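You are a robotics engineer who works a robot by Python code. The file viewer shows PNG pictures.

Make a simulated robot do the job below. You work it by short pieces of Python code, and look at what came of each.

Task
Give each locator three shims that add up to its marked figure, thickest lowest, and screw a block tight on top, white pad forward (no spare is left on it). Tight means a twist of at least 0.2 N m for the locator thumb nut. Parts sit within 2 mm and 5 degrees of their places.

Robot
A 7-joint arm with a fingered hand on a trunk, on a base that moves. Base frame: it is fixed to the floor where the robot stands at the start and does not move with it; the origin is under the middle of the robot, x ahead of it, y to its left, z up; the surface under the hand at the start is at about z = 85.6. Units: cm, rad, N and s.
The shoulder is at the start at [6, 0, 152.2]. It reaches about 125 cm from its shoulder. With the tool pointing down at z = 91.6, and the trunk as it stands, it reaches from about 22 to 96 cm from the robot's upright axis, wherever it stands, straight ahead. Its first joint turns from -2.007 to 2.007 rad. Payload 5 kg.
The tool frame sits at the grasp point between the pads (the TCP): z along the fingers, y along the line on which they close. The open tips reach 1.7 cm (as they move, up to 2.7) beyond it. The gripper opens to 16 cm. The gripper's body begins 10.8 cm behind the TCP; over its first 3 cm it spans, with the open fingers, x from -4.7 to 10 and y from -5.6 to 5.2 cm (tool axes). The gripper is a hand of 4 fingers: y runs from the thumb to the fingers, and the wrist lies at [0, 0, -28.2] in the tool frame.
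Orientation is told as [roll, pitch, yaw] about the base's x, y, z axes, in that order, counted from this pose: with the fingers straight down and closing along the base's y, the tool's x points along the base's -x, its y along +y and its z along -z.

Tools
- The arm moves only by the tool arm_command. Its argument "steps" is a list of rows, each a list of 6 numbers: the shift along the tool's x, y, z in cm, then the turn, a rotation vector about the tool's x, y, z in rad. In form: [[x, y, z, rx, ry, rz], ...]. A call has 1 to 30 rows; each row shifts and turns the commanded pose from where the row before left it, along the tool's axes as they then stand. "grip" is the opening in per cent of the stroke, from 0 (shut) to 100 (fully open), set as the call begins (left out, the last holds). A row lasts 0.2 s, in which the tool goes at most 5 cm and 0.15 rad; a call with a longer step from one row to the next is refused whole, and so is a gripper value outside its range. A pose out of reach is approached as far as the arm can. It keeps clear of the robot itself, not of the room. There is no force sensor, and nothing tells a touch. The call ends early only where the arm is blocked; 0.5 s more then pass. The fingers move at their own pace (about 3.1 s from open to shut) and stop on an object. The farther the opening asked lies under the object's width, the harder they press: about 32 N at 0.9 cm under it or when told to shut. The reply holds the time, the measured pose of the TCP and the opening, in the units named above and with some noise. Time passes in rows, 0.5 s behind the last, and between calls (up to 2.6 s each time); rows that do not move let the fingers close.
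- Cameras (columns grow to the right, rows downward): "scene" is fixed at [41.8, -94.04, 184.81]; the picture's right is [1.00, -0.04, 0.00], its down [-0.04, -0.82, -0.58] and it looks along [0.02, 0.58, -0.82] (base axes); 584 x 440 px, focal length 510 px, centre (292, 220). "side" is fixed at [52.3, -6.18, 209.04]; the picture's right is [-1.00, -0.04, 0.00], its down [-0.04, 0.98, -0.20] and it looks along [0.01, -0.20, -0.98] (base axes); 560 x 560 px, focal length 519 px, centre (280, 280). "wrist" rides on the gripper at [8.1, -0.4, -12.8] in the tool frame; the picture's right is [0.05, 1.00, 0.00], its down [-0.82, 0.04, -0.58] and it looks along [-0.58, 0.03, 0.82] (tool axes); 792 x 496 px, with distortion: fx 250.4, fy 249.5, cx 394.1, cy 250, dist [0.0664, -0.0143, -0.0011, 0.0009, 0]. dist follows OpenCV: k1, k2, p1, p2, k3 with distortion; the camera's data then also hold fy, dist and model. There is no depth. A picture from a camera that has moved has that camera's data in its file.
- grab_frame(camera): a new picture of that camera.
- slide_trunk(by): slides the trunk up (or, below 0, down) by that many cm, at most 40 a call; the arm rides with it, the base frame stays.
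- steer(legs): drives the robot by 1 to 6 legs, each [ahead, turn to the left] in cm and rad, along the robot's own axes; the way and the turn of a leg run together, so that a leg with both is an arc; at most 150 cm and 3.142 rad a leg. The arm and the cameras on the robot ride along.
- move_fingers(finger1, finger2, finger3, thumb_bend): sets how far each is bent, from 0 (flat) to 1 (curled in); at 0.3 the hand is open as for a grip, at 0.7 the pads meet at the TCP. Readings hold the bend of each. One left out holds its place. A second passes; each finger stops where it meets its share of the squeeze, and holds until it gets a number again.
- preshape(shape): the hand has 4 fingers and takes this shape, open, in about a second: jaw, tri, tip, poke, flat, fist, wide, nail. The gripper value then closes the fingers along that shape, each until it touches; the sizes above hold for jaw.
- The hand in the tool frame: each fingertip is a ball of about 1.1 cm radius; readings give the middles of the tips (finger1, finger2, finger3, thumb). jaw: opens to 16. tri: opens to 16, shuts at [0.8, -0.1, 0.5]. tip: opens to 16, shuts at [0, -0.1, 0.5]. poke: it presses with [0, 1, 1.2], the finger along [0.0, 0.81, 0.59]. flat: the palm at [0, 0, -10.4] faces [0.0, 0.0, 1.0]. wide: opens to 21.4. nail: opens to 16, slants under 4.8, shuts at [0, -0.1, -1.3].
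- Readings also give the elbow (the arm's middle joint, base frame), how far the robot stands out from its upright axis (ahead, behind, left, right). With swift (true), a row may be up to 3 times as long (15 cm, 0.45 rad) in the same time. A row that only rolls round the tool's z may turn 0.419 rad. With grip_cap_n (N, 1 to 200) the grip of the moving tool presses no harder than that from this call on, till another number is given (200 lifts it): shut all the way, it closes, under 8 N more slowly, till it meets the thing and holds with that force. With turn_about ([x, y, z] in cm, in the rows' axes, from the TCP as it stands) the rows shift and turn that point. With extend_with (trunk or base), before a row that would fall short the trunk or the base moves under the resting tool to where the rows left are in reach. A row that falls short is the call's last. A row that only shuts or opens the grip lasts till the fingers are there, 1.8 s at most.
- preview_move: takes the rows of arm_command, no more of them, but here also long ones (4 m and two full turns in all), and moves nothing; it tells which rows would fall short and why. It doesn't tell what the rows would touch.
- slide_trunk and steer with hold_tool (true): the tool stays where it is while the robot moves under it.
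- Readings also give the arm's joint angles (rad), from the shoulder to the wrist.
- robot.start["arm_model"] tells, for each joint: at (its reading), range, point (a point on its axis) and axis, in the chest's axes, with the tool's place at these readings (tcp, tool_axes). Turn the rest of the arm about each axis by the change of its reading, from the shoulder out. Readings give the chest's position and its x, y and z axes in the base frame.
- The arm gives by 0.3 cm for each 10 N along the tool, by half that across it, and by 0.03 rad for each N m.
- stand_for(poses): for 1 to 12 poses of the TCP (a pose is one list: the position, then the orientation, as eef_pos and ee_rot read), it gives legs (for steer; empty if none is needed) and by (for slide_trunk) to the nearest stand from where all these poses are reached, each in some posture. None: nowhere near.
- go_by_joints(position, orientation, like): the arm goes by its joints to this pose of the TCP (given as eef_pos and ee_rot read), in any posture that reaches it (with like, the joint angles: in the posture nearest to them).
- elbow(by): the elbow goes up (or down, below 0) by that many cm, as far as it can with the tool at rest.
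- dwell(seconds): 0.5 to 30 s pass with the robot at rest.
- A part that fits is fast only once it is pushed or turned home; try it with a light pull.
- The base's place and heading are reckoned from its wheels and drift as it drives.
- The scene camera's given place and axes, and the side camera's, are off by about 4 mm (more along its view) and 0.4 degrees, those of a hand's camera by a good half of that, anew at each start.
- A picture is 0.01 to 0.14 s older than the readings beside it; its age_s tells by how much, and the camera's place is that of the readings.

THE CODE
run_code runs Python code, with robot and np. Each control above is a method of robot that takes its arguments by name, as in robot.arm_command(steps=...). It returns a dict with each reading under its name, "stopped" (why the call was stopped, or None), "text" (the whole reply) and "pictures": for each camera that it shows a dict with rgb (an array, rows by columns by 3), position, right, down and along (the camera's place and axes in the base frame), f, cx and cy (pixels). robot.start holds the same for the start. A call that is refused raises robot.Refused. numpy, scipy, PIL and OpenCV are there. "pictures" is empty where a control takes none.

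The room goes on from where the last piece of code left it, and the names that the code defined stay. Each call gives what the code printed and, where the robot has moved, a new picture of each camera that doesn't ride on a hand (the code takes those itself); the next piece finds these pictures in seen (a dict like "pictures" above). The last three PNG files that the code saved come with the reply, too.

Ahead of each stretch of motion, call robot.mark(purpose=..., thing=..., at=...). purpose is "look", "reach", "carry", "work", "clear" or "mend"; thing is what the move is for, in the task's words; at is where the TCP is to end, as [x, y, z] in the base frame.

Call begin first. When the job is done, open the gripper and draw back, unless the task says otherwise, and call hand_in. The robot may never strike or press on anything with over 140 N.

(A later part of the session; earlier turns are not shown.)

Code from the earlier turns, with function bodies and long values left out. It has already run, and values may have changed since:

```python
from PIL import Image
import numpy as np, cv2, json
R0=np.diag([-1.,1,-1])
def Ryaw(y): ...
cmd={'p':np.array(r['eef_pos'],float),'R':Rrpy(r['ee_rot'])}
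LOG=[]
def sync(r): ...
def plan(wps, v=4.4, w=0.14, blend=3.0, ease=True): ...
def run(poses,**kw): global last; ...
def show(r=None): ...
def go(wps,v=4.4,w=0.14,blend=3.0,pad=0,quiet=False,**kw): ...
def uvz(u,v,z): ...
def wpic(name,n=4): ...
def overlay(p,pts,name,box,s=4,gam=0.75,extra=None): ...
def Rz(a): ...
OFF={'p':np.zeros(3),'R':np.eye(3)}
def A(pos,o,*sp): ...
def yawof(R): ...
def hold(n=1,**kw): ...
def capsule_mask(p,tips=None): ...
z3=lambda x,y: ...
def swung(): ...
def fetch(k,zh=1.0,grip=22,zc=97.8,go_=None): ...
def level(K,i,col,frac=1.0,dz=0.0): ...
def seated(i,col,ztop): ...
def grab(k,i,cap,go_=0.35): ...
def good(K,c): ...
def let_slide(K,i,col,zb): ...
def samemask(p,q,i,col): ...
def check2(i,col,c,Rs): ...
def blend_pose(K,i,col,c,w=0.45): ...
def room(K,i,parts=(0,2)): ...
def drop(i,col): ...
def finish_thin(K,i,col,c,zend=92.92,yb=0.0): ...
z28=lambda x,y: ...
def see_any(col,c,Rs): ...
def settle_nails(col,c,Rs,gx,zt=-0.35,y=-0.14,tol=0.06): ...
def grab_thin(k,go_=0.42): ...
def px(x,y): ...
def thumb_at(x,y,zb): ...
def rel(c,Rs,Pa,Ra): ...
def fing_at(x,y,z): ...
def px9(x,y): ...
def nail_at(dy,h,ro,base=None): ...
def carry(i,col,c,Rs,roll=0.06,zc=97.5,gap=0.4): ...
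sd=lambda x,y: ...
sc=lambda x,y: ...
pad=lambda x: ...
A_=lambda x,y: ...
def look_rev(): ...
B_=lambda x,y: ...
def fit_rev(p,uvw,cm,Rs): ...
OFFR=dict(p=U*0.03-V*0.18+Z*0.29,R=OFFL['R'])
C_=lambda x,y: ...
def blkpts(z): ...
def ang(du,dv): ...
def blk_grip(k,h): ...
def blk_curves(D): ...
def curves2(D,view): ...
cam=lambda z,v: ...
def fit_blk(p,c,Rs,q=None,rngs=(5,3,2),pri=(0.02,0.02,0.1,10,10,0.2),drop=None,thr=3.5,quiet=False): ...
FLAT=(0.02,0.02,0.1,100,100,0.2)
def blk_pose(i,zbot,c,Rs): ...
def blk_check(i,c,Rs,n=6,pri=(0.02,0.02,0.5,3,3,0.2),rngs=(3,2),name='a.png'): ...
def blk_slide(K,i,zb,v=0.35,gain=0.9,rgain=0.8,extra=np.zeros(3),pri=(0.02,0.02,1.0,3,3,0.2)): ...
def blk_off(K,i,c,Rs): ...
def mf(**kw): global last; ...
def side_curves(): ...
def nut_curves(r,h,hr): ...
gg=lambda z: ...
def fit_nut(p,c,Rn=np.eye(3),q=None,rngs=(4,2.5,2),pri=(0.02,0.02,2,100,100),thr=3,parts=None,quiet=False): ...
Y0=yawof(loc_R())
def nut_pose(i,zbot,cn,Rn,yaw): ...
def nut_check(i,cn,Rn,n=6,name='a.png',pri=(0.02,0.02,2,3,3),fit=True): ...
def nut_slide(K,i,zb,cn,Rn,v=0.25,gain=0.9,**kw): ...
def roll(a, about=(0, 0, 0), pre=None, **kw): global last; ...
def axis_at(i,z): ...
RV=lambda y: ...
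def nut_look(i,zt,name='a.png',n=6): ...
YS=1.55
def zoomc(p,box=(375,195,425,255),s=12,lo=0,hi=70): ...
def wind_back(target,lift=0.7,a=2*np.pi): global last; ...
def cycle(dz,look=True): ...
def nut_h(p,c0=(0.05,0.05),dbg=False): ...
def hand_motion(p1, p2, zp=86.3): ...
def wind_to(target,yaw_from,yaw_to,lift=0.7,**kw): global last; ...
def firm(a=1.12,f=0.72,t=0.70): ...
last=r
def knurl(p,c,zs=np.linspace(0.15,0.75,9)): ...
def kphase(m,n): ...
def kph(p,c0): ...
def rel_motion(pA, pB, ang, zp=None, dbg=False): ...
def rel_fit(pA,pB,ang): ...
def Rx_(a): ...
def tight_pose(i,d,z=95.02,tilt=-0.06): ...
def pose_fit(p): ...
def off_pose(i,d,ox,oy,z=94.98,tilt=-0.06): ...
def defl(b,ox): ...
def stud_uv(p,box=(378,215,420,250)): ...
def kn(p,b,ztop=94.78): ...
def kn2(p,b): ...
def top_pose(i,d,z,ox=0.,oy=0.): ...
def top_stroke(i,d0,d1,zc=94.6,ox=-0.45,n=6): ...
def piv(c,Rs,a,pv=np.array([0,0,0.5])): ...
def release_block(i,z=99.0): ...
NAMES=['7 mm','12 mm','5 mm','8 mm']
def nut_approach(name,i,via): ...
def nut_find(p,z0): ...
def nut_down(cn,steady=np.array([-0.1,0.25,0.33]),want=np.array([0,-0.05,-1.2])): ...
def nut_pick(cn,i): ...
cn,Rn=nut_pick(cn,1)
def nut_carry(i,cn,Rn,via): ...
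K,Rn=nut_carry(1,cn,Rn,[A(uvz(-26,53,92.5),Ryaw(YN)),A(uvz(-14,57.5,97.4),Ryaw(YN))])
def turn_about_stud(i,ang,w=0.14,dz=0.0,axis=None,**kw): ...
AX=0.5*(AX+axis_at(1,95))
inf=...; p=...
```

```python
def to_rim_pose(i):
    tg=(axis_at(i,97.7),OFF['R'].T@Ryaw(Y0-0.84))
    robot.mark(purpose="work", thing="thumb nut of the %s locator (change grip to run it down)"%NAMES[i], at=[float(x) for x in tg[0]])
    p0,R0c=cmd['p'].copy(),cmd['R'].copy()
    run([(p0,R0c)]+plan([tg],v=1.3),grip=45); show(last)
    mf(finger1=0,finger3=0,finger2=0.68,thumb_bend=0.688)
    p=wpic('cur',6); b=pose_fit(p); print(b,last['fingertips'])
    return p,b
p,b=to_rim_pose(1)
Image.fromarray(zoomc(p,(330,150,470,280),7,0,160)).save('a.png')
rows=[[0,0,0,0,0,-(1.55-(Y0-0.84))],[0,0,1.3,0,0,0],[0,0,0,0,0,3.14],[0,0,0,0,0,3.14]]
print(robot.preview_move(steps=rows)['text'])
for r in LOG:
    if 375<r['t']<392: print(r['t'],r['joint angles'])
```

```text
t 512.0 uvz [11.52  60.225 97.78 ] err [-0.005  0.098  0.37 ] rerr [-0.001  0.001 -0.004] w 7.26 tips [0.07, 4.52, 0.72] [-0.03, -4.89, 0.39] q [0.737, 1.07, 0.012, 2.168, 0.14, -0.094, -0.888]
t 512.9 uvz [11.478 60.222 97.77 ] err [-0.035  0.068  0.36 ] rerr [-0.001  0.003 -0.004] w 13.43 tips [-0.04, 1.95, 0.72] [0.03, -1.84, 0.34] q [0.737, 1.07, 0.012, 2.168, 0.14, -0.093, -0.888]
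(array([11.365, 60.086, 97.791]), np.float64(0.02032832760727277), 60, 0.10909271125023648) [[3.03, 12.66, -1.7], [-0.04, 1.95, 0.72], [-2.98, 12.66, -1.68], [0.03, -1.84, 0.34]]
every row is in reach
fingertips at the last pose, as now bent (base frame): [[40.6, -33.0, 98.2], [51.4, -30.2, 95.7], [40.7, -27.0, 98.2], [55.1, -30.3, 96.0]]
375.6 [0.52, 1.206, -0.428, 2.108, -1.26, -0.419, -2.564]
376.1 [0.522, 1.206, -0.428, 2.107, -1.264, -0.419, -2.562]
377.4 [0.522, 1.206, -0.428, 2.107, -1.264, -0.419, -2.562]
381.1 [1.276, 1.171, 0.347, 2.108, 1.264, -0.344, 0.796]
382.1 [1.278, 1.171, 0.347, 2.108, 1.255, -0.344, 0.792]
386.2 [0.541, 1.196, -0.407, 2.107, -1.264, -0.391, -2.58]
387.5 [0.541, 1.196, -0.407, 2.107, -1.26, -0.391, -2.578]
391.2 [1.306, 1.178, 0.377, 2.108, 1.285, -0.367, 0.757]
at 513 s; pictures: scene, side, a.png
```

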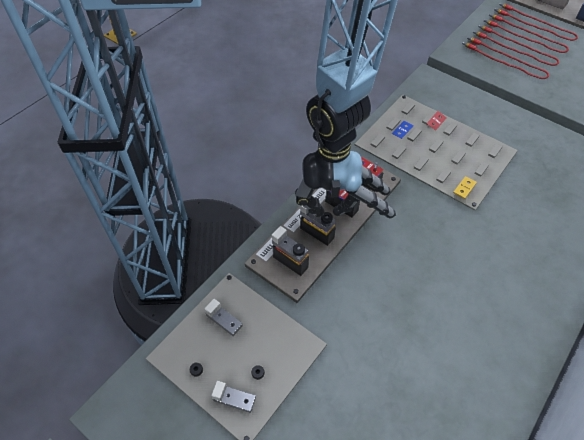

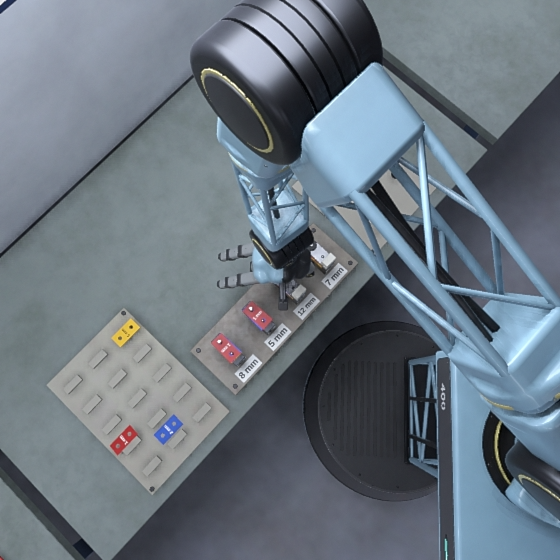

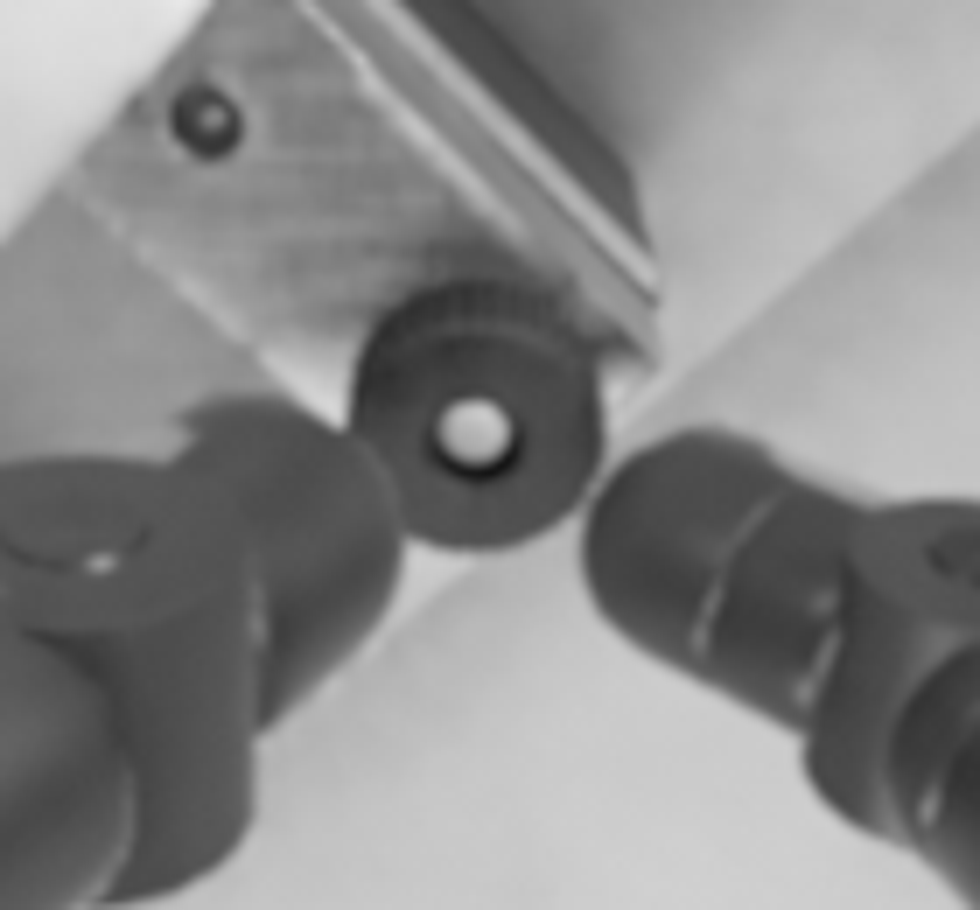

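```python
def rimh(p):
    # nut top minus stud top, from the picture
    return nut_h(p)
TOP=95.25
robot.mark(purpose="work", thing="thumb nut of the 12 mm locator (run it down)", at=[float(x) for x in axis_at(1,96.7)])
wind_to(axis_at(1,TOP+1.1),Y0-0.84,YS,lift=0.0)
p1=wpic('cur',5); print(last['fingertips'],last['eef_pos'])
Image.fromarray(zoomc(p1,(330,150,470,280),7,0,160)).save('a.png')
try: nut_h(p1)
except Exception as e: print(e)
```

```text
t 515.6 uvz [11.557 59.944 96.63 ] err [-0.195  0.308  0.57 ] rerr [ 0.001  0.007 -0.001] w 13.32 tips [0.09, 1.5, 0.64] [0.01, -1.71, 0.38] q [0.375, 1.155, -0.353, 2.15, -1.194, -0.346, -2.47]
[[3.03, 12.66, -1.7], [0.09, 1.5, 0.64], [-2.98, 12.66, -1.68], [0.01, -1.71, 0.38]] [53.14, -30.05, 96.63]
stud in tool [ 0.17 -0.12  0.28] 1.65 nut top - stud top 0.265 side -0.02
at 516 s; pictures: scene, side, a.png
```

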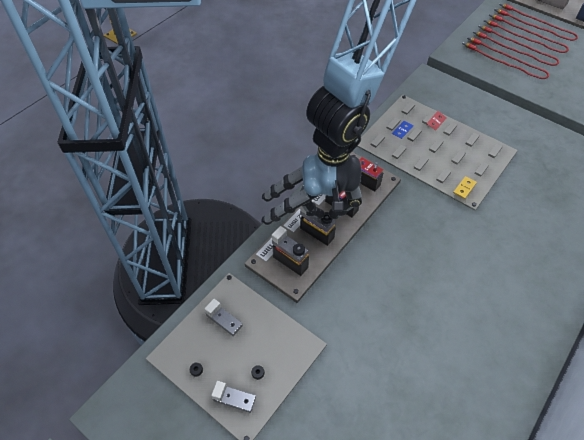

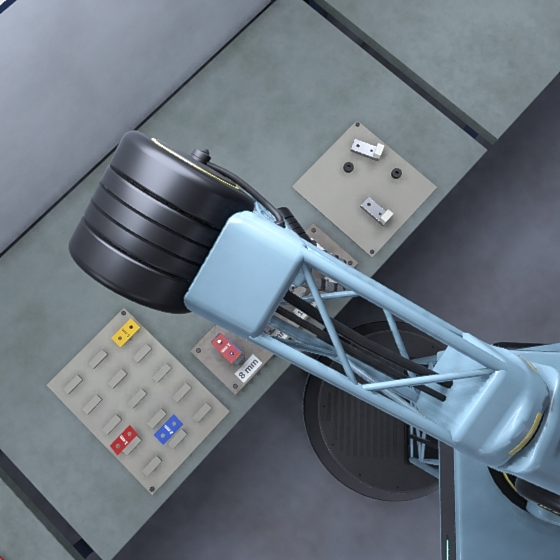

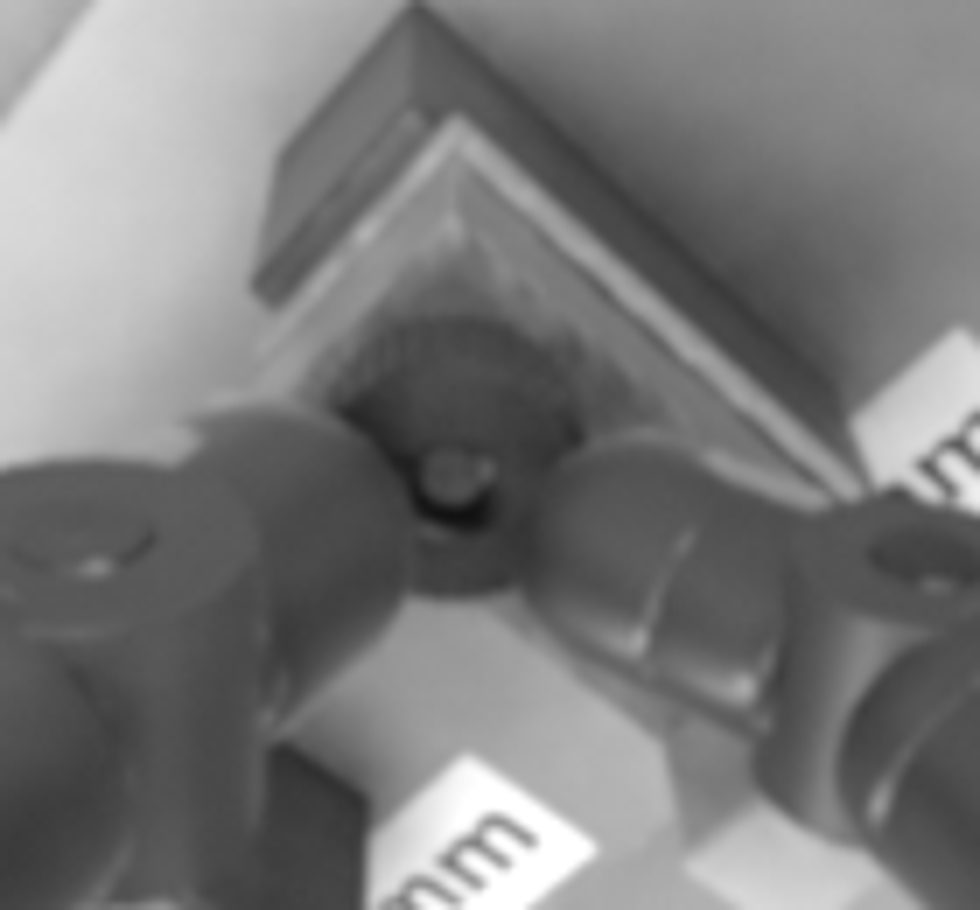

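```python
def rim_turn(i,extra=0.0,a=2*np.pi):
    # press a little further, then one pure roll
    n=int(np.ceil(a/0.415+0.8)); w=np.ones(n); w[0]=w[-1]=0.6; w=w/w.sum()*a
    rows=([[0,0,float(extra),0,0,0]] if extra else [])+[[0,0,0,0,0,float(x)] for x in w]
    r=robot.arm_command(steps=rows); last.update(r); LOG.append({k:v for k,v in r.items() if k!='pictures'})
    cmd['p']=cmd['p']+cmd['R']@np.array([0,0,extra]); cmd['R']=cmd['R']@Rz(a)
    if r['stopped']: print('STOPPED',r['text']); sync(r)
    show(r)
rim_turn(1,0.15)
p2=wpic('cur',5); print(last['fingertips'][1::2],last['eef_pos'])
nut_h(p2)
Image.fromarray(np.hstack([zoomc(x,(345,170,445,260),7,0,160) for x in (p1,p2)])).save('a.png')
```

```text
t 519.5 uvz [11.469 60.15  96.54 ] err [-0.095  0.108  0.63 ] rerr [0.    0.007 0.004] w 13.25 tips [0.02, 1.46, 0.54] [0.0, -1.61, 0.4] q [1.218, 1.216, 0.503, 2.15, 1.244, -0.504, 0.929]
[[0.02, 1.46, 0.54], [0.0, -1.61, 0.4]] [53.24, -30.25, 96.54]
stud in tool [ 0.09 -0.06  0.31] 1.68 nut top - stud top 0.249 side -0.07
at 519 s; pictures: scene, side, a.png
```

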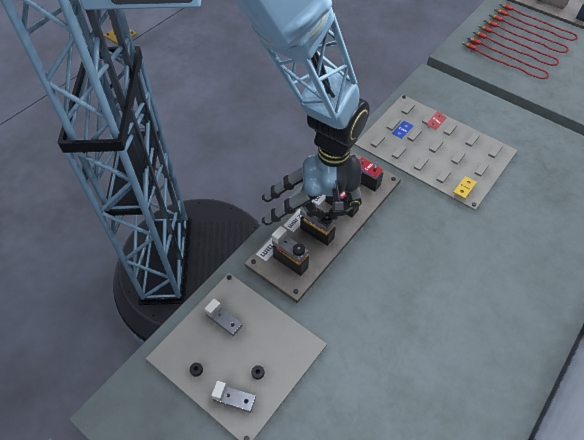

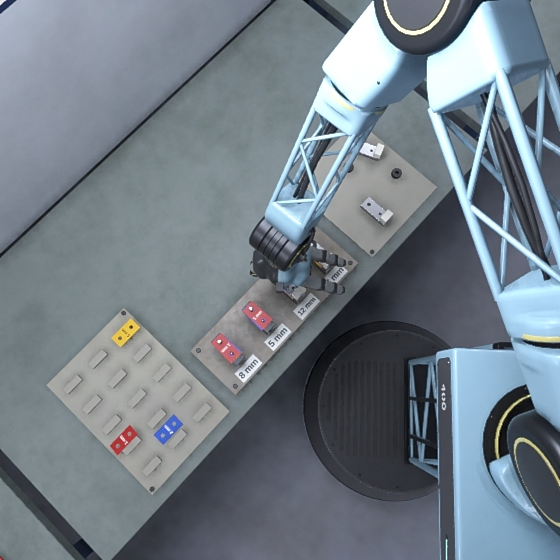

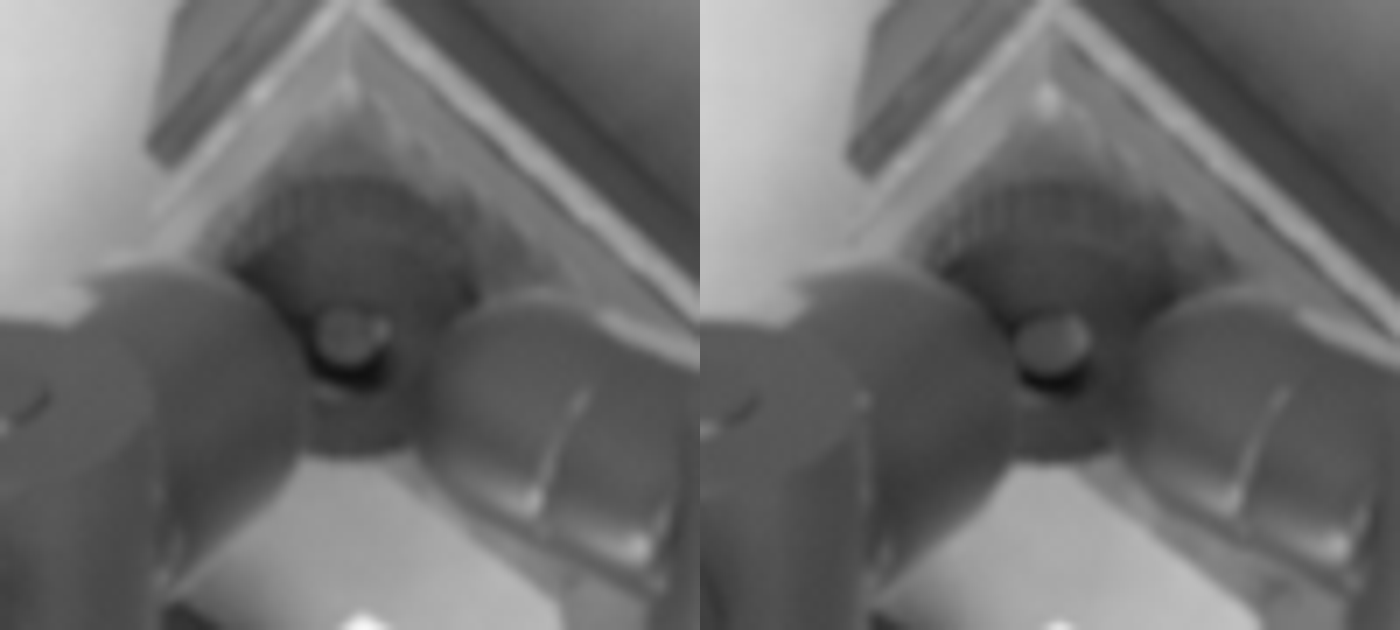

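```python
def rim_back(i,zc,lift=1.0,a=2*np.pi,off=np.zeros(3)):
    n=int(np.ceil(a/0.415+0.8)); w=np.ones(n); w[0]=w[-1]=0.6; w=w/w.sum()*a
    R1=cmd['R']@Rz(-a); p1=cmd['p']-cmd['R'][:,2]*lift
    d=R1.T@(axis_at(i,zc)+off-p1)
    rows=[[0,0,-lift*0.65,0,0,0],[0,0,-lift*0.35,0,0,0]]+[[0,0,0,0,0,float(-x)] for x in w]+[[*map(float,d*s),0,0,0] for s in (0.6,0.4)]
    r=robot.arm_command(steps=rows); last.update(r); LOG.append({k:v for k,v in r.items() if k!='pictures'})
    cmd['p']=p1+R1@d; cmd['R']=R1
    if r['stopped']: print('STOPPED',r['text']); sync(r)
    show(r)
SHOTS=[p1,p2]
def rim_cycle(i,zc,a=2*np.pi):
    rim_back(i,zc,a=a); rim_turn(i,0,a=a)
    p=wpic('cur',5); SHOTS.append(p); print(last['fingertips'][1::2],last['eef_pos'])
    try: nut_h(p)
    except Exception as e: print(e)
    Image.fromarray(np.hstack([zoomc(x,(360,175,430,250),6,0,160) for x in SHOTS[-4:]])).save('a.png')
rim_cycle(1,96.08)
```

```text
t 524.0 uvz [11.44  60.162 96.57 ] err [-0.105  0.078  0.78 ] rerr [ 0.002  0.005 -0.002] w 13.36 tips [0.02, 1.46, 0.54] [-0.01, -1.65, 0.45] q [0.422, 1.143, -0.307, 2.147, -1.168, -0.304, -2.522]
t 527.7 uvz [11.311 60.088 96.44 ] err [-0.245  0.028  0.65 ] rerr [-0.003  0.001  0.002] w 12.9 tips [0.02, 1.46, 0.54] [0.02, -1.22, 0.32] q [1.265, 1.244, 0.546, 2.152, 1.223, -0.555, 0.918]
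[[0.02, 1.46, 0.54], [0.02, -1.22, 0.32]] [53.09, -30.33, 96.44]
stud in tool [0.16 0.03 0.24] 1.42 nut top - stud top 0.272 side -0.29
at 528 s; pictures: scene, side, a.png
```

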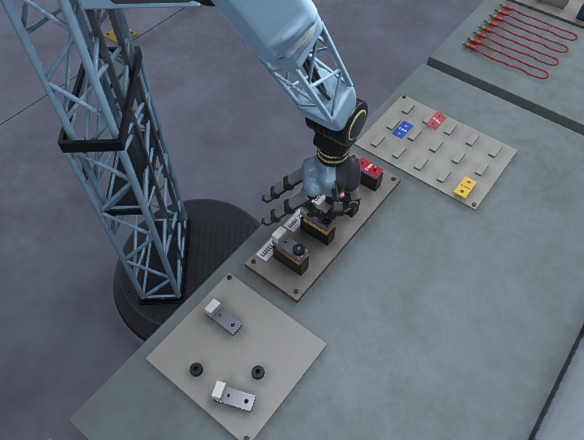

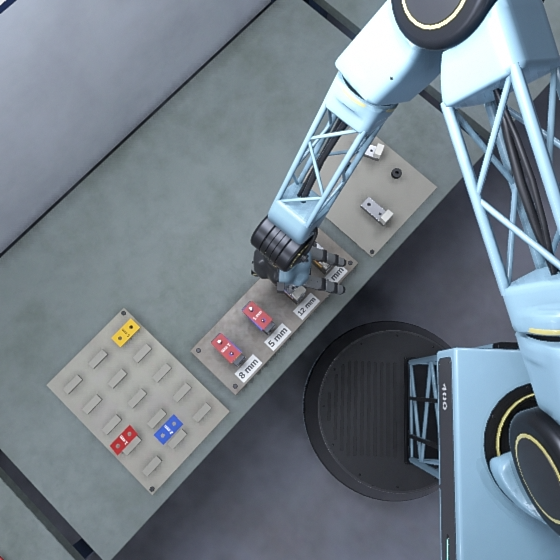

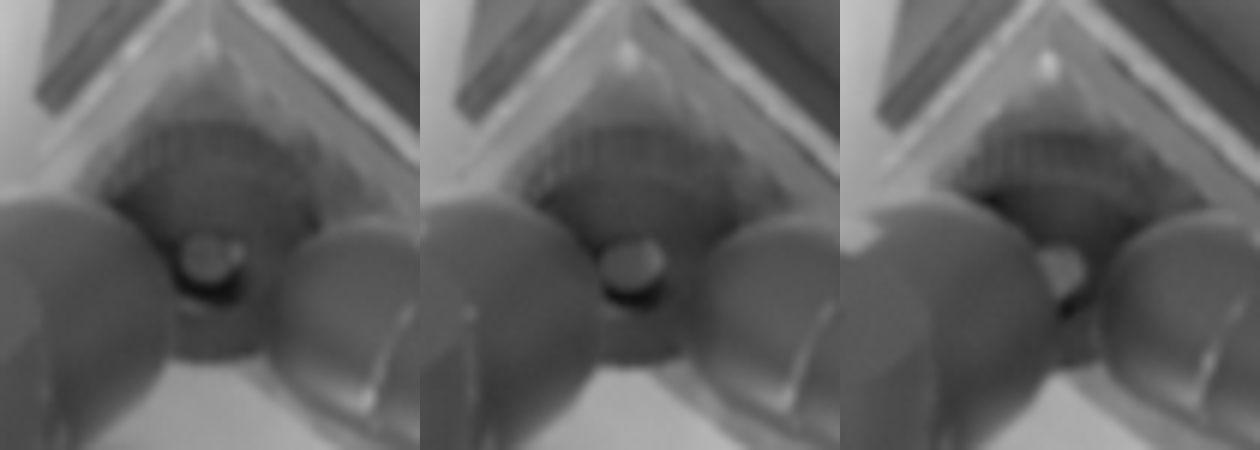

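```python
rim_cycle(1,95.98)
```

```text
t 532.3 uvz [11.571 60.116 96.36 ] err [-0.055  0.208  0.67 ] rerr [0.002 0.005 0.004] w 13.31 tips [-0.01, 1.51, 0.58] [0.05, -1.68, 0.4] q [0.45, 1.14, -0.278, 2.145, -1.129, -0.278, -2.58]
t 536.0 uvz [11.295 60.285 96.53 ] err [-0.105 -0.112  0.84 ] rerr [ 0.001  0.006 -0.003] w 13.37 tips [0.01, 1.35, 0.68] [0.05, -1.68, 0.4] q [1.297, 1.265, 0.578, 2.145, 1.248, -0.588, 0.878]
[[0.01, 1.35, 0.68], [0.05, -1.68, 0.4]] [53.23, -30.47, 96.53]
stud in tool [-0.05 -0.15  0.29] 1.41 nut top - stud top -0.032 side -0.02
at 536 s; pictures: scene, side, a.png
```

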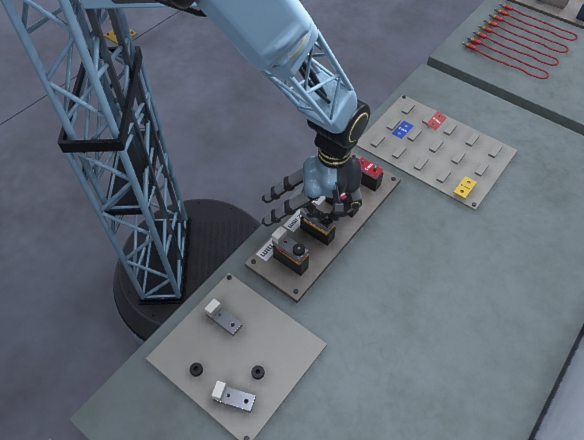

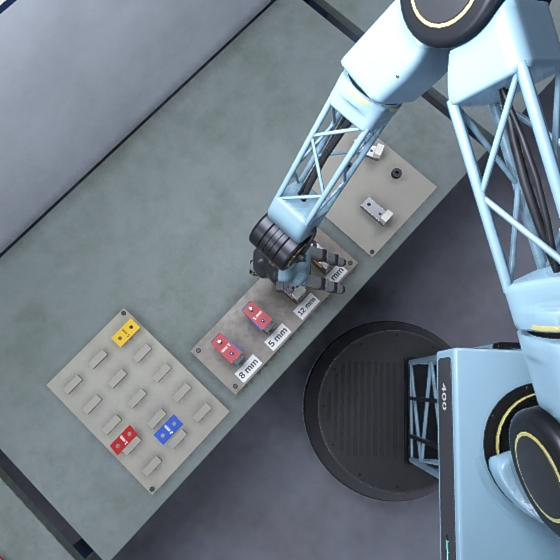

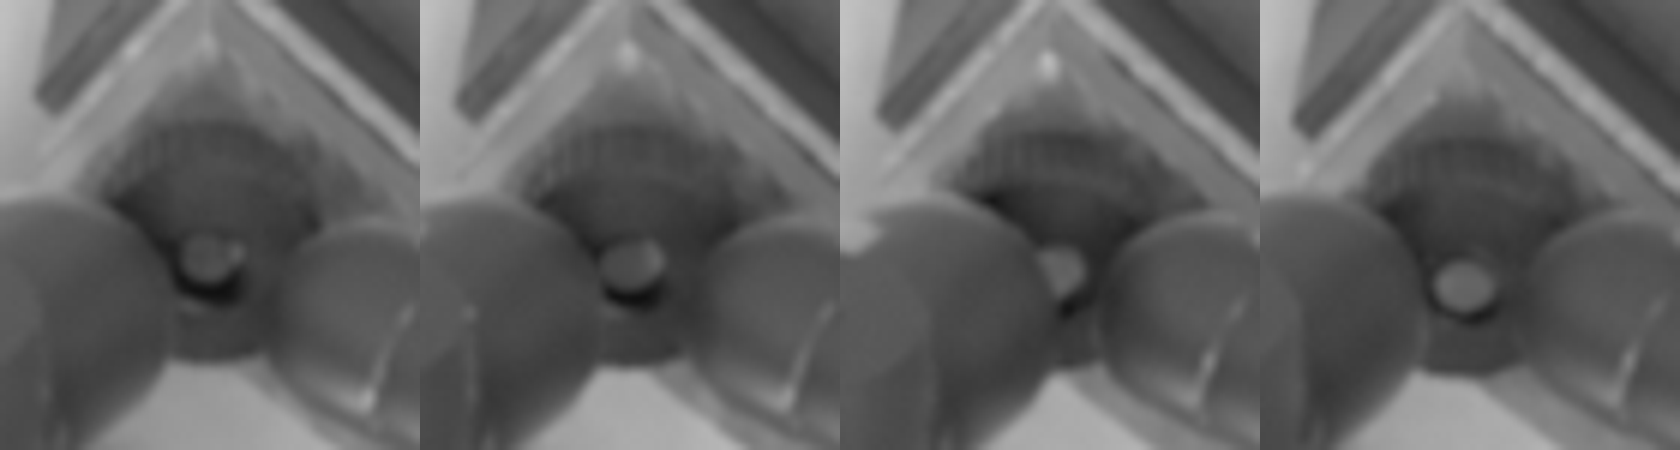

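```python
rim_cycle(1,95.88)
```

```text
t 540.6 uvz [11.435 59.956 96.37 ] err [-0.265  0.208  0.78 ] rerr [0.005 0.005 0.001] w 13.33 tips [0.06, 1.42, 0.65] [0.05, -1.68, 0.4] q [0.485, 1.127, -0.243, 2.149, -1.094, -0.246, -2.628]
t 544.4 uvz [11.344 60.126 96.39 ] err [-0.195  0.028  0.8  ] rerr [-0.004  0.009  0.004] w 13.44 tips [0.01, 1.38, 0.69] [0.05, -1.86, 0.51] q [1.307, 1.272, 0.593, 2.149, 1.246, -0.609, 0.867]
[[0.01, 1.38, 0.69], [0.05, -1.86, 0.51]] [53.14, -30.33, 96.39]
stud in tool [ 0.11 -0.11  0.34] 1.36 nut top - stud top -0.033 side -0.05
at 544 s; pictures: scene, side, a.png
```

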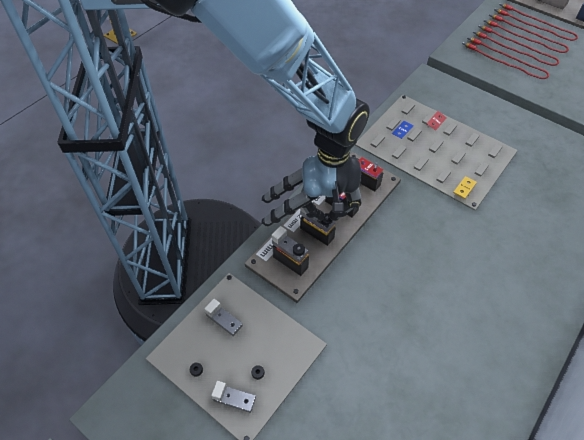

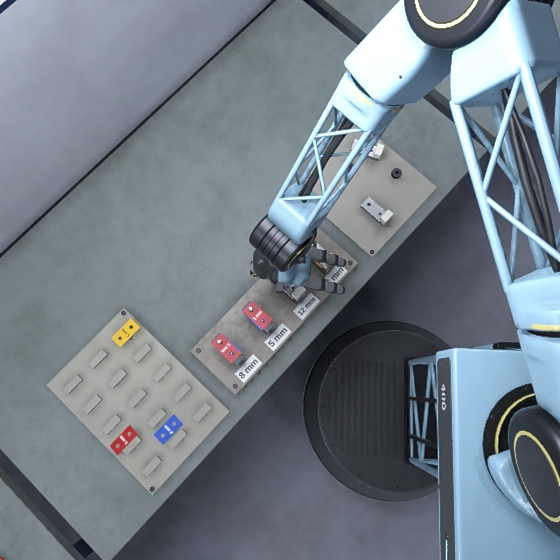

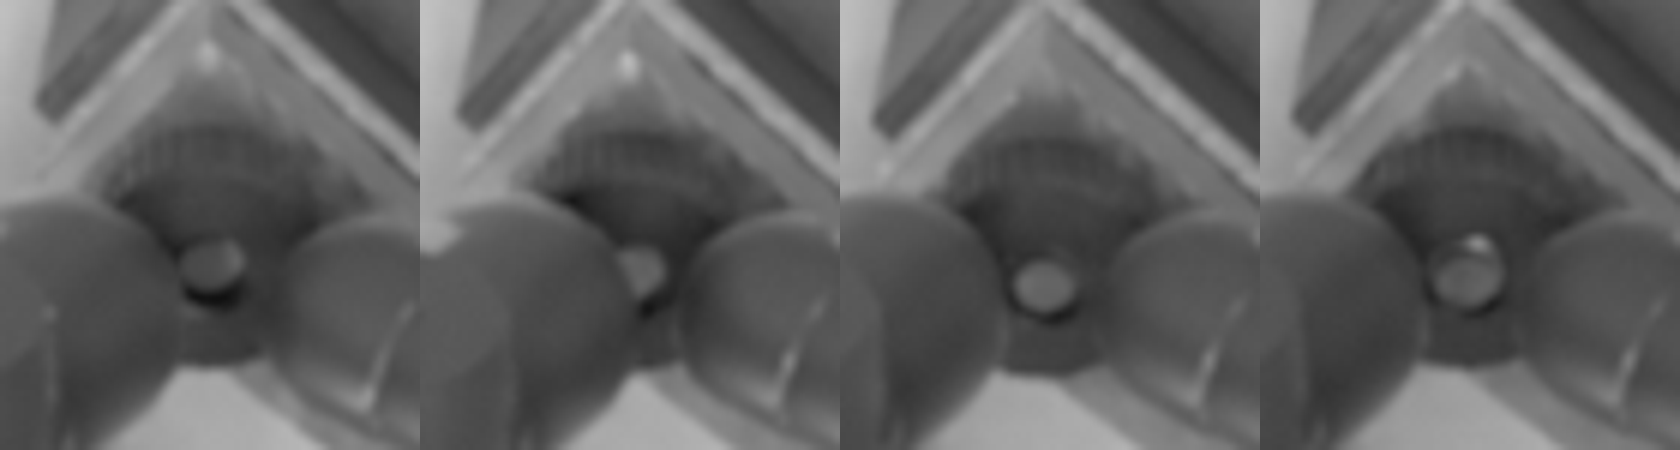

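```python
def cur_delta():
    R=OFF['R']@cmd['R']
    return np.arctan2(-R[0,1],R[1,1])-Y0
def finish_nut(i,dend_run=-4.02-0.0,take=1.05):
    d_now=YS-2*np.pi-Y0
    robot.mark(purpose="work", thing="thumb nut of the %s locator (tighten)"%NAMES[i], at=[float(x) for x in axis_at(i,96.1)])
    rim_back(i,95.8,a=0.25+take-d_now)
    rim_turn(i,0,a=take)
    print('delta',cur_delta())
    return firm_stroke(i)
def firm_stroke(i,zc=94.6):
    p0=wpic('t0',5); b0=pose_fit(p0); print('light',b0,last['fingertips'][1::2])
    go([top_pose(i,0.25,zc)],v=0.6)
    p1=wpic('t1',6); b1=pose_fit(p1); print('press',b1,last['fingertips'][1::2],'force %.0f'%((b1[0][2]-zc)/0.03),kn(p1,b1))
    top_stroke(i,0.25,-0.25,zc=zc)
    p2=wpic('t2',6); b2=pose_fit(p2); print('turned',b2,last['fingertips'][1::2],kn(p2,b2),'lag vs start %.4f'%(b2[1]+0.5-b1[1]),'vs mean free %.4f'%(b2[1]+0.25-0.860))
    Image.fromarray(np.hstack([zoomc(x,(350,165,450,265),5,0,160) for x in (p0,p1,p2)])).save('a.png')
    return b1,b2,p1,p2
b1,b2,p1,p2=finish_nut(1)
```

```text
t 548.5 uvz [11.413 60.053 96.17 ] err [-0.205  0.128  0.66 ] rerr [0.01  0.009 0.   ] w 13.32 tips [0.07, 1.33, 0.63] [-0.02, -1.71, 0.4] q [0.649, 1.108, -0.077, 2.142, -0.637, -0.119, -2.213]
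t 549.8 uvz [11.531 60.176 96.28 ] err [-0.035  0.138  0.77 ] rerr [0.004 0.005 0.004] w 13.34 tips [0.07, 1.33, 0.63] [-0.02, -1.71, 0.4] q [0.716, 1.105, -0.009, 2.147, -0.08, -0.101, -1.756]
delta 0.24999999999999994
light (array([11.578, 59.996, 96.273]), np.float64(1.1171514260370756), 108, 0.090272073997061) [[0.07, 1.33, 0.63], [-0.02, -1.71, 0.4]]
t 551.1 uvz [11.595 60.004 96.23 ] err [-0.125  0.298  1.92 ] rerr [0.002 0.003 0.005] w 13.32 tips [0.07, 1.33, 0.63] [0.05, -1.68, 0.5] q [0.712, 1.108, -0.01, 2.143, -0.08, -0.105, -1.752]
press (array([11.616, 59.988, 96.177]), np.float64(1.1189364107643451), 107, 0.0889706817545986) [[0.07, 1.33, 0.63], [0.05, -1.68, 0.5]] force 53 (array([-0.101, -0.156,  1.396]), array([ 0.06, -2.41]))
t 552.6 uvz [11.813 60.199 96.37 ] err [-0.094  0.706  2.06 ] rerr [0.006 0.002 0.012] w 13.31 tips [0.07, 1.33, 0.63] [0.07, -1.66, 0.65] q [0.742, 1.107, 0.017, 2.14, 0.143, -0.094, -1.497]
turned (array([11.641, 60.106, 96.245]), np.float64(0.6262475911806361), 96, 0.0991265188432835) [[0.07, 1.33, 0.63], [0.07, -1.66, 0.65]] (array([-0.067, -0.144,  1.464]), array([ 0.05, -1.88])) lag vs start 0.0073 vs mean free 0.0162
at 553 s; pictures: scene, side, a.png
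```

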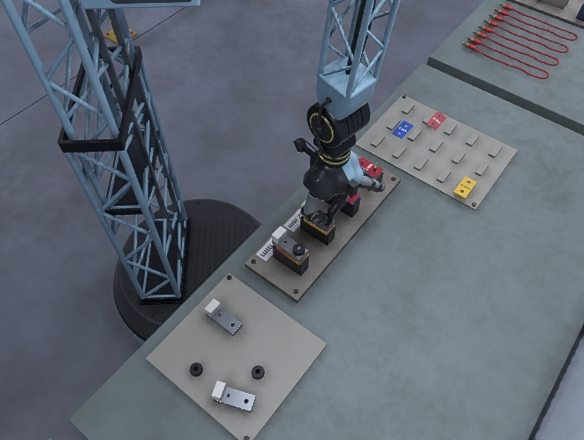

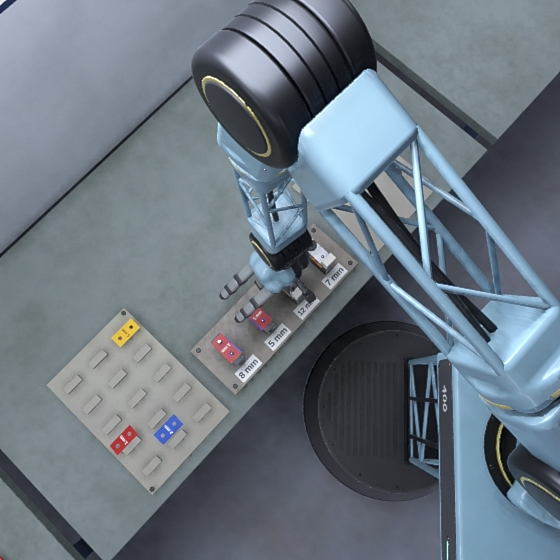

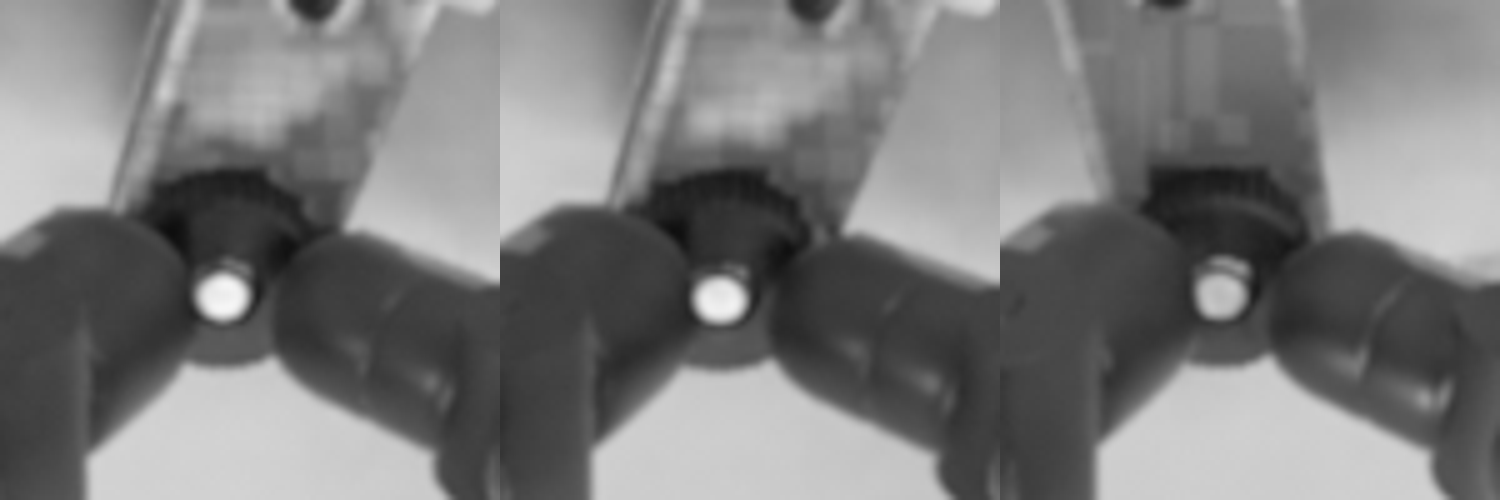

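```python
def more(i,d0,d1,zc=94.6,ox0=-0.45,ox1=-0.35):
    n=max(2,int(np.ceil(abs(d1-d0)/0.09)))
    run([top_pose(i,d0+(d1-d0)*s,zc,ox0+(ox1-ox0)*s) for s in np.linspace(0,1,n+1)[1:]]); show(last)
    p=wpic('t',6); b=pose_fit(p); print('turned',b,last['fingertips'][1::2],kn(p,b),'vs mean free %.4f'%(b[1]-d1-0.860))
    return p,b
p3,b3=more(1,-0.25,-0.52)
Image.fromarray(np.hstack([zoomc(x,(350,165,450,265),5,0,160) for x in (p1,p2,p3)])).save('a.png')
```

```text
t 553.7 uvz [11.817 60.235 96.37 ] err [0.077 0.648 2.06 ] rerr [ 0.008 -0.     0.018] w 13.3 tips [0.07, 1.33, 0.63] [0.07, -1.66, 0.65] q [0.763, 1.107, 0.037, 2.14, 0.26, -0.099, -1.363]
turned (array([11.642, 60.112, 96.247]), np.float64(0.3623535047592907), 76, 0.11609632381769085) [[0.07, 1.33, 0.63], [0.07, -1.66, 0.65]] (array([-0.095, -0.13 ,  1.466]), array([ 0.05, -1.11])) vs mean free 0.0224
at 554 s; pictures: scene, side, a.png
```

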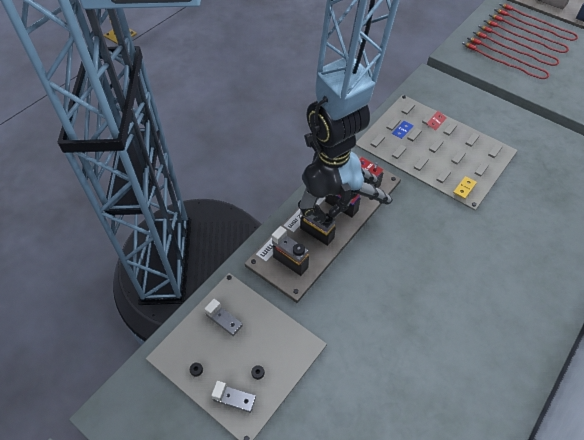

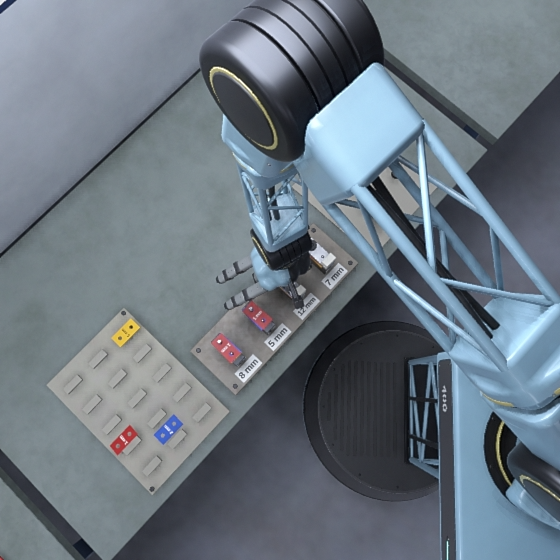

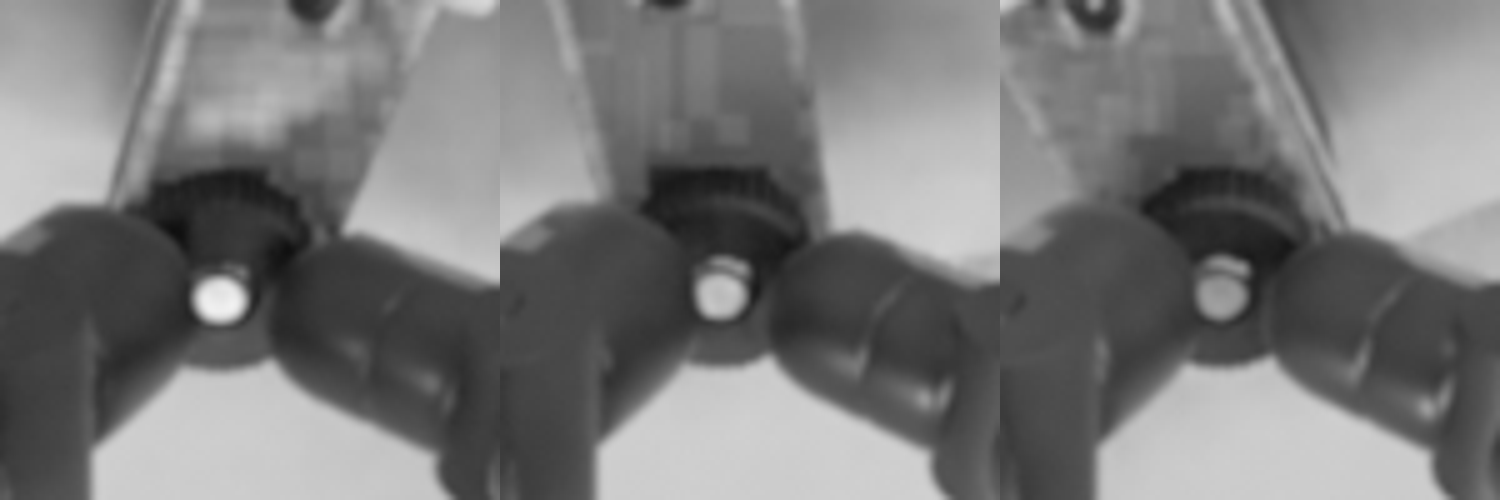

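```python
def lift_off(i,d,bl,ox=-0.15):
    tg=top_pose(i,d,98.2,ox=ox)
    robot.mark(purpose="clear", thing="thumb nut of the %s locator"%NAMES[i], at=[float(x) for x in tg[0]])
    go([tg],v=1.8)
    p=wpic('t3',6); b=pose_fit(p); print('free',b,'spring-back %.4f'%(bl[1]-b[1]),'=> %.2f N m'%((bl[1]-b[1])/0.03))
    try: nut_h(p)
    except Exception as e: print(e)
    Image.fromarray(np.clip(p['rgb'],0,255).astype('uint8')).crop((300,80,500,280)).resize((800,800),Image.BICUBIC).save('b.png')
    return p,b
p4,b4=lift_off(1,-0.52,b3)
```

```text
t 555.5 uvz [11.465 60.206 98.18 ] err [-0.105  0.209  0.27 ] rerr [ 0.005 -0.     0.004] w 13.29 tips [0.01, 1.4, 0.65] [-0.04, -1.74, 0.43] q [0.756, 1.061, 0.028, 2.169, 0.26, -0.087, -1.344]
free (array([11.373, 60.224, 98.238]), np.float64(0.34670727050864303), 76, 0.10239037785832295) spring-back 0.0156 => 0.52 N m
stud in tool [0.14 0.03 0.32] 3.22 nut top - stud top -0.167 side 0.09
at 556 s; pictures: scene, side, b.png
```

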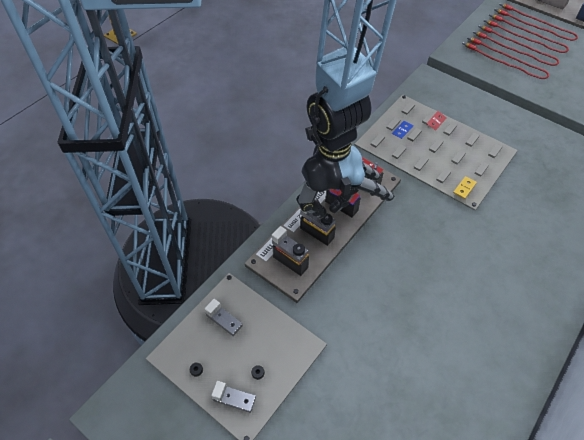

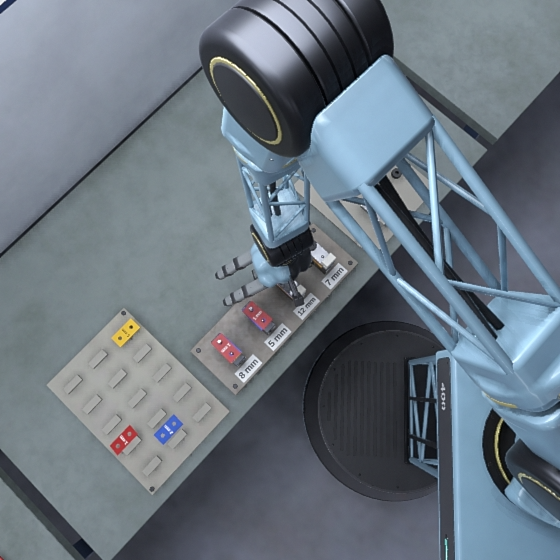

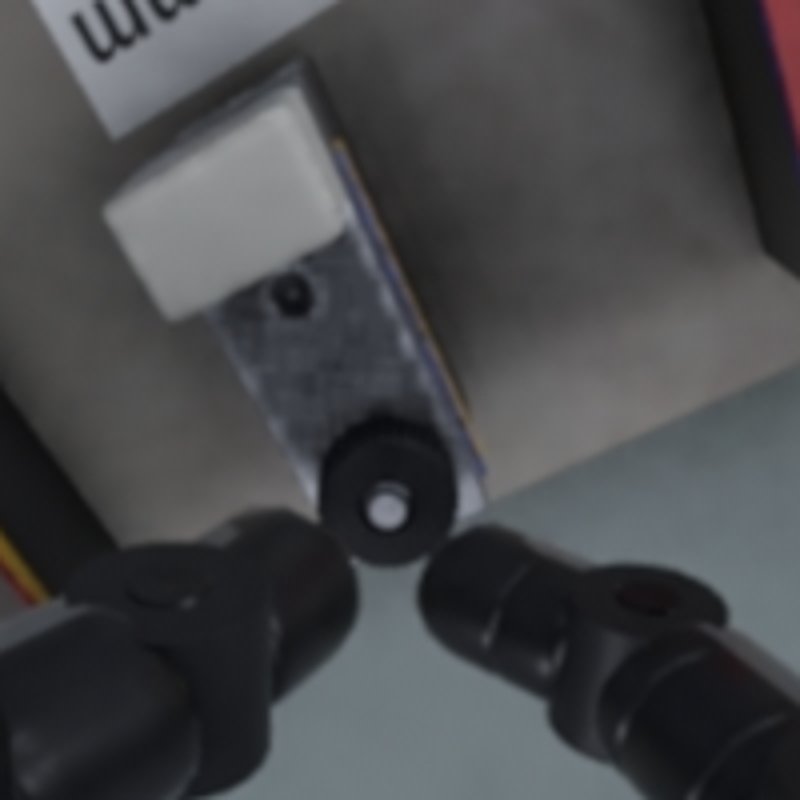

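```python
def blk_approach(k,i,via):
    OFF.update(OFFR)
    g=blk_grip(k,3.6)
    robot.mark(purpose="reach", thing="block for the %s locator"%NAMES[i], at=[float(x) for x in blk_grip(k,0.3)[0]])
    r=robot.preshape(shape='tip'); last.update(r)
    go(via+[A(g[0]+np.array([0,0,2.0]),g[1]),A(*g)],grip=25,grip_cap_n=20,v=3.2)
    p=wpic('cur',6); capsule_mask(p)
    c,Rs,inf=fit_blk(p,np.array([-3.1,0,3.95]),R0,pri=FLAT)
    overlay(p,inf['uv'],'a.png',(280,100,520,300),5)
    print(last['fingertips'])
    return p,c,Rs
p,c,Rs=blk_approach(1,2,[A(uvz(-2,58,98.8),Ryaw(Y0-0.2)),A(uvz(-14.8,55.6,97.6),Ryaw(Y0))])
```

```text
t 560.0 uvz [-17.673  54.96   91.04 ] err [0.013 0.23  0.53 ] rerr [ 0.004 -0.003  0.   ] w 4.08 tips [-0.01, 2.96, 0.59] [-0.04, -3.35, 0.41] q [1.33, 1.215, -0.017, 1.972, -0.389, -0.045, -1.803]
block [-3.104  0.1    4.625] [-0.     0.007 -0.006] 67 0.34
[[3.03, 12.48, -1.47], [-0.01, 2.96, 0.59], [-2.97, 11.93, -0.9], [-0.04, -3.35, 0.41]]
at 560 s; pictures: scene, side, a.png
```

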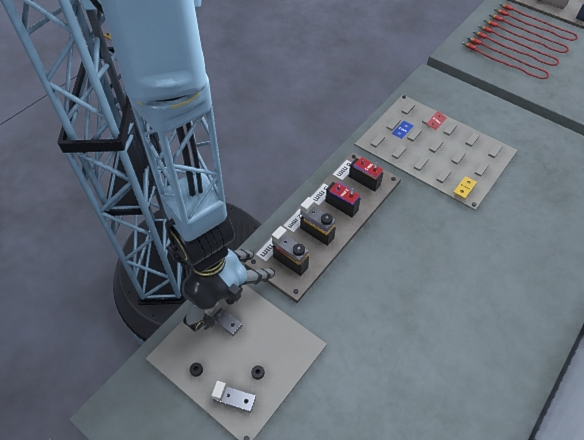

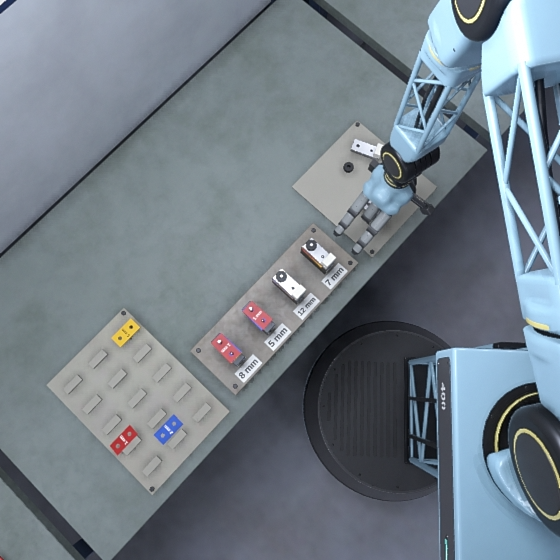

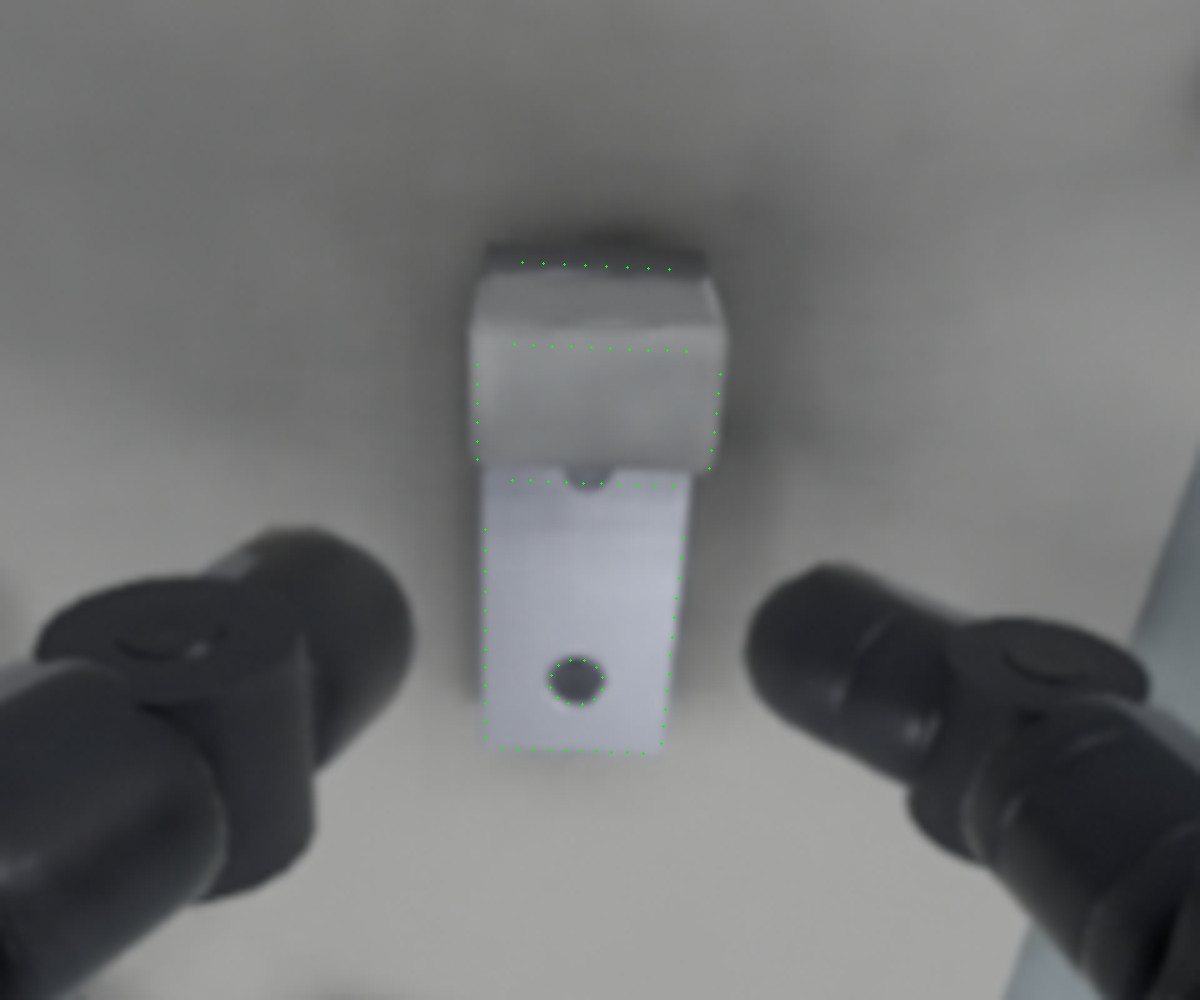

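```python
def blk_best(p,z0,x0=-2.8,y0=0.05):
    best=None
    for dx in (-0.4,-0.2,0,0.2,0.4):
        try: c,Rs,inf=fit_blk(p,np.array([x0+dx,y0,z0]),R0,pri=FLAT,rngs=(3,2,2),quiet=True)
        except Exception: continue
        s=inf['res']+0.3*abs(c[2]-z0)-0.003*inf['n']
        if best is None or s<best[0]: best=(s,c,Rs,inf)
    _,c,Rs,inf=best; print('block',c,yawof(Rs@R0),inf['n'],inf['res'])
    overlay(p,inf['uv'],'a.png',(280,100,520,300),5)
    return c,Rs
c,Rs=blk_best(p,91.04-86.96)
```

```text
block [-2.708  0.074  4.108] -0.009501516863407616 69 0.18277533000114984
at 560 s; pictures: a.png
```

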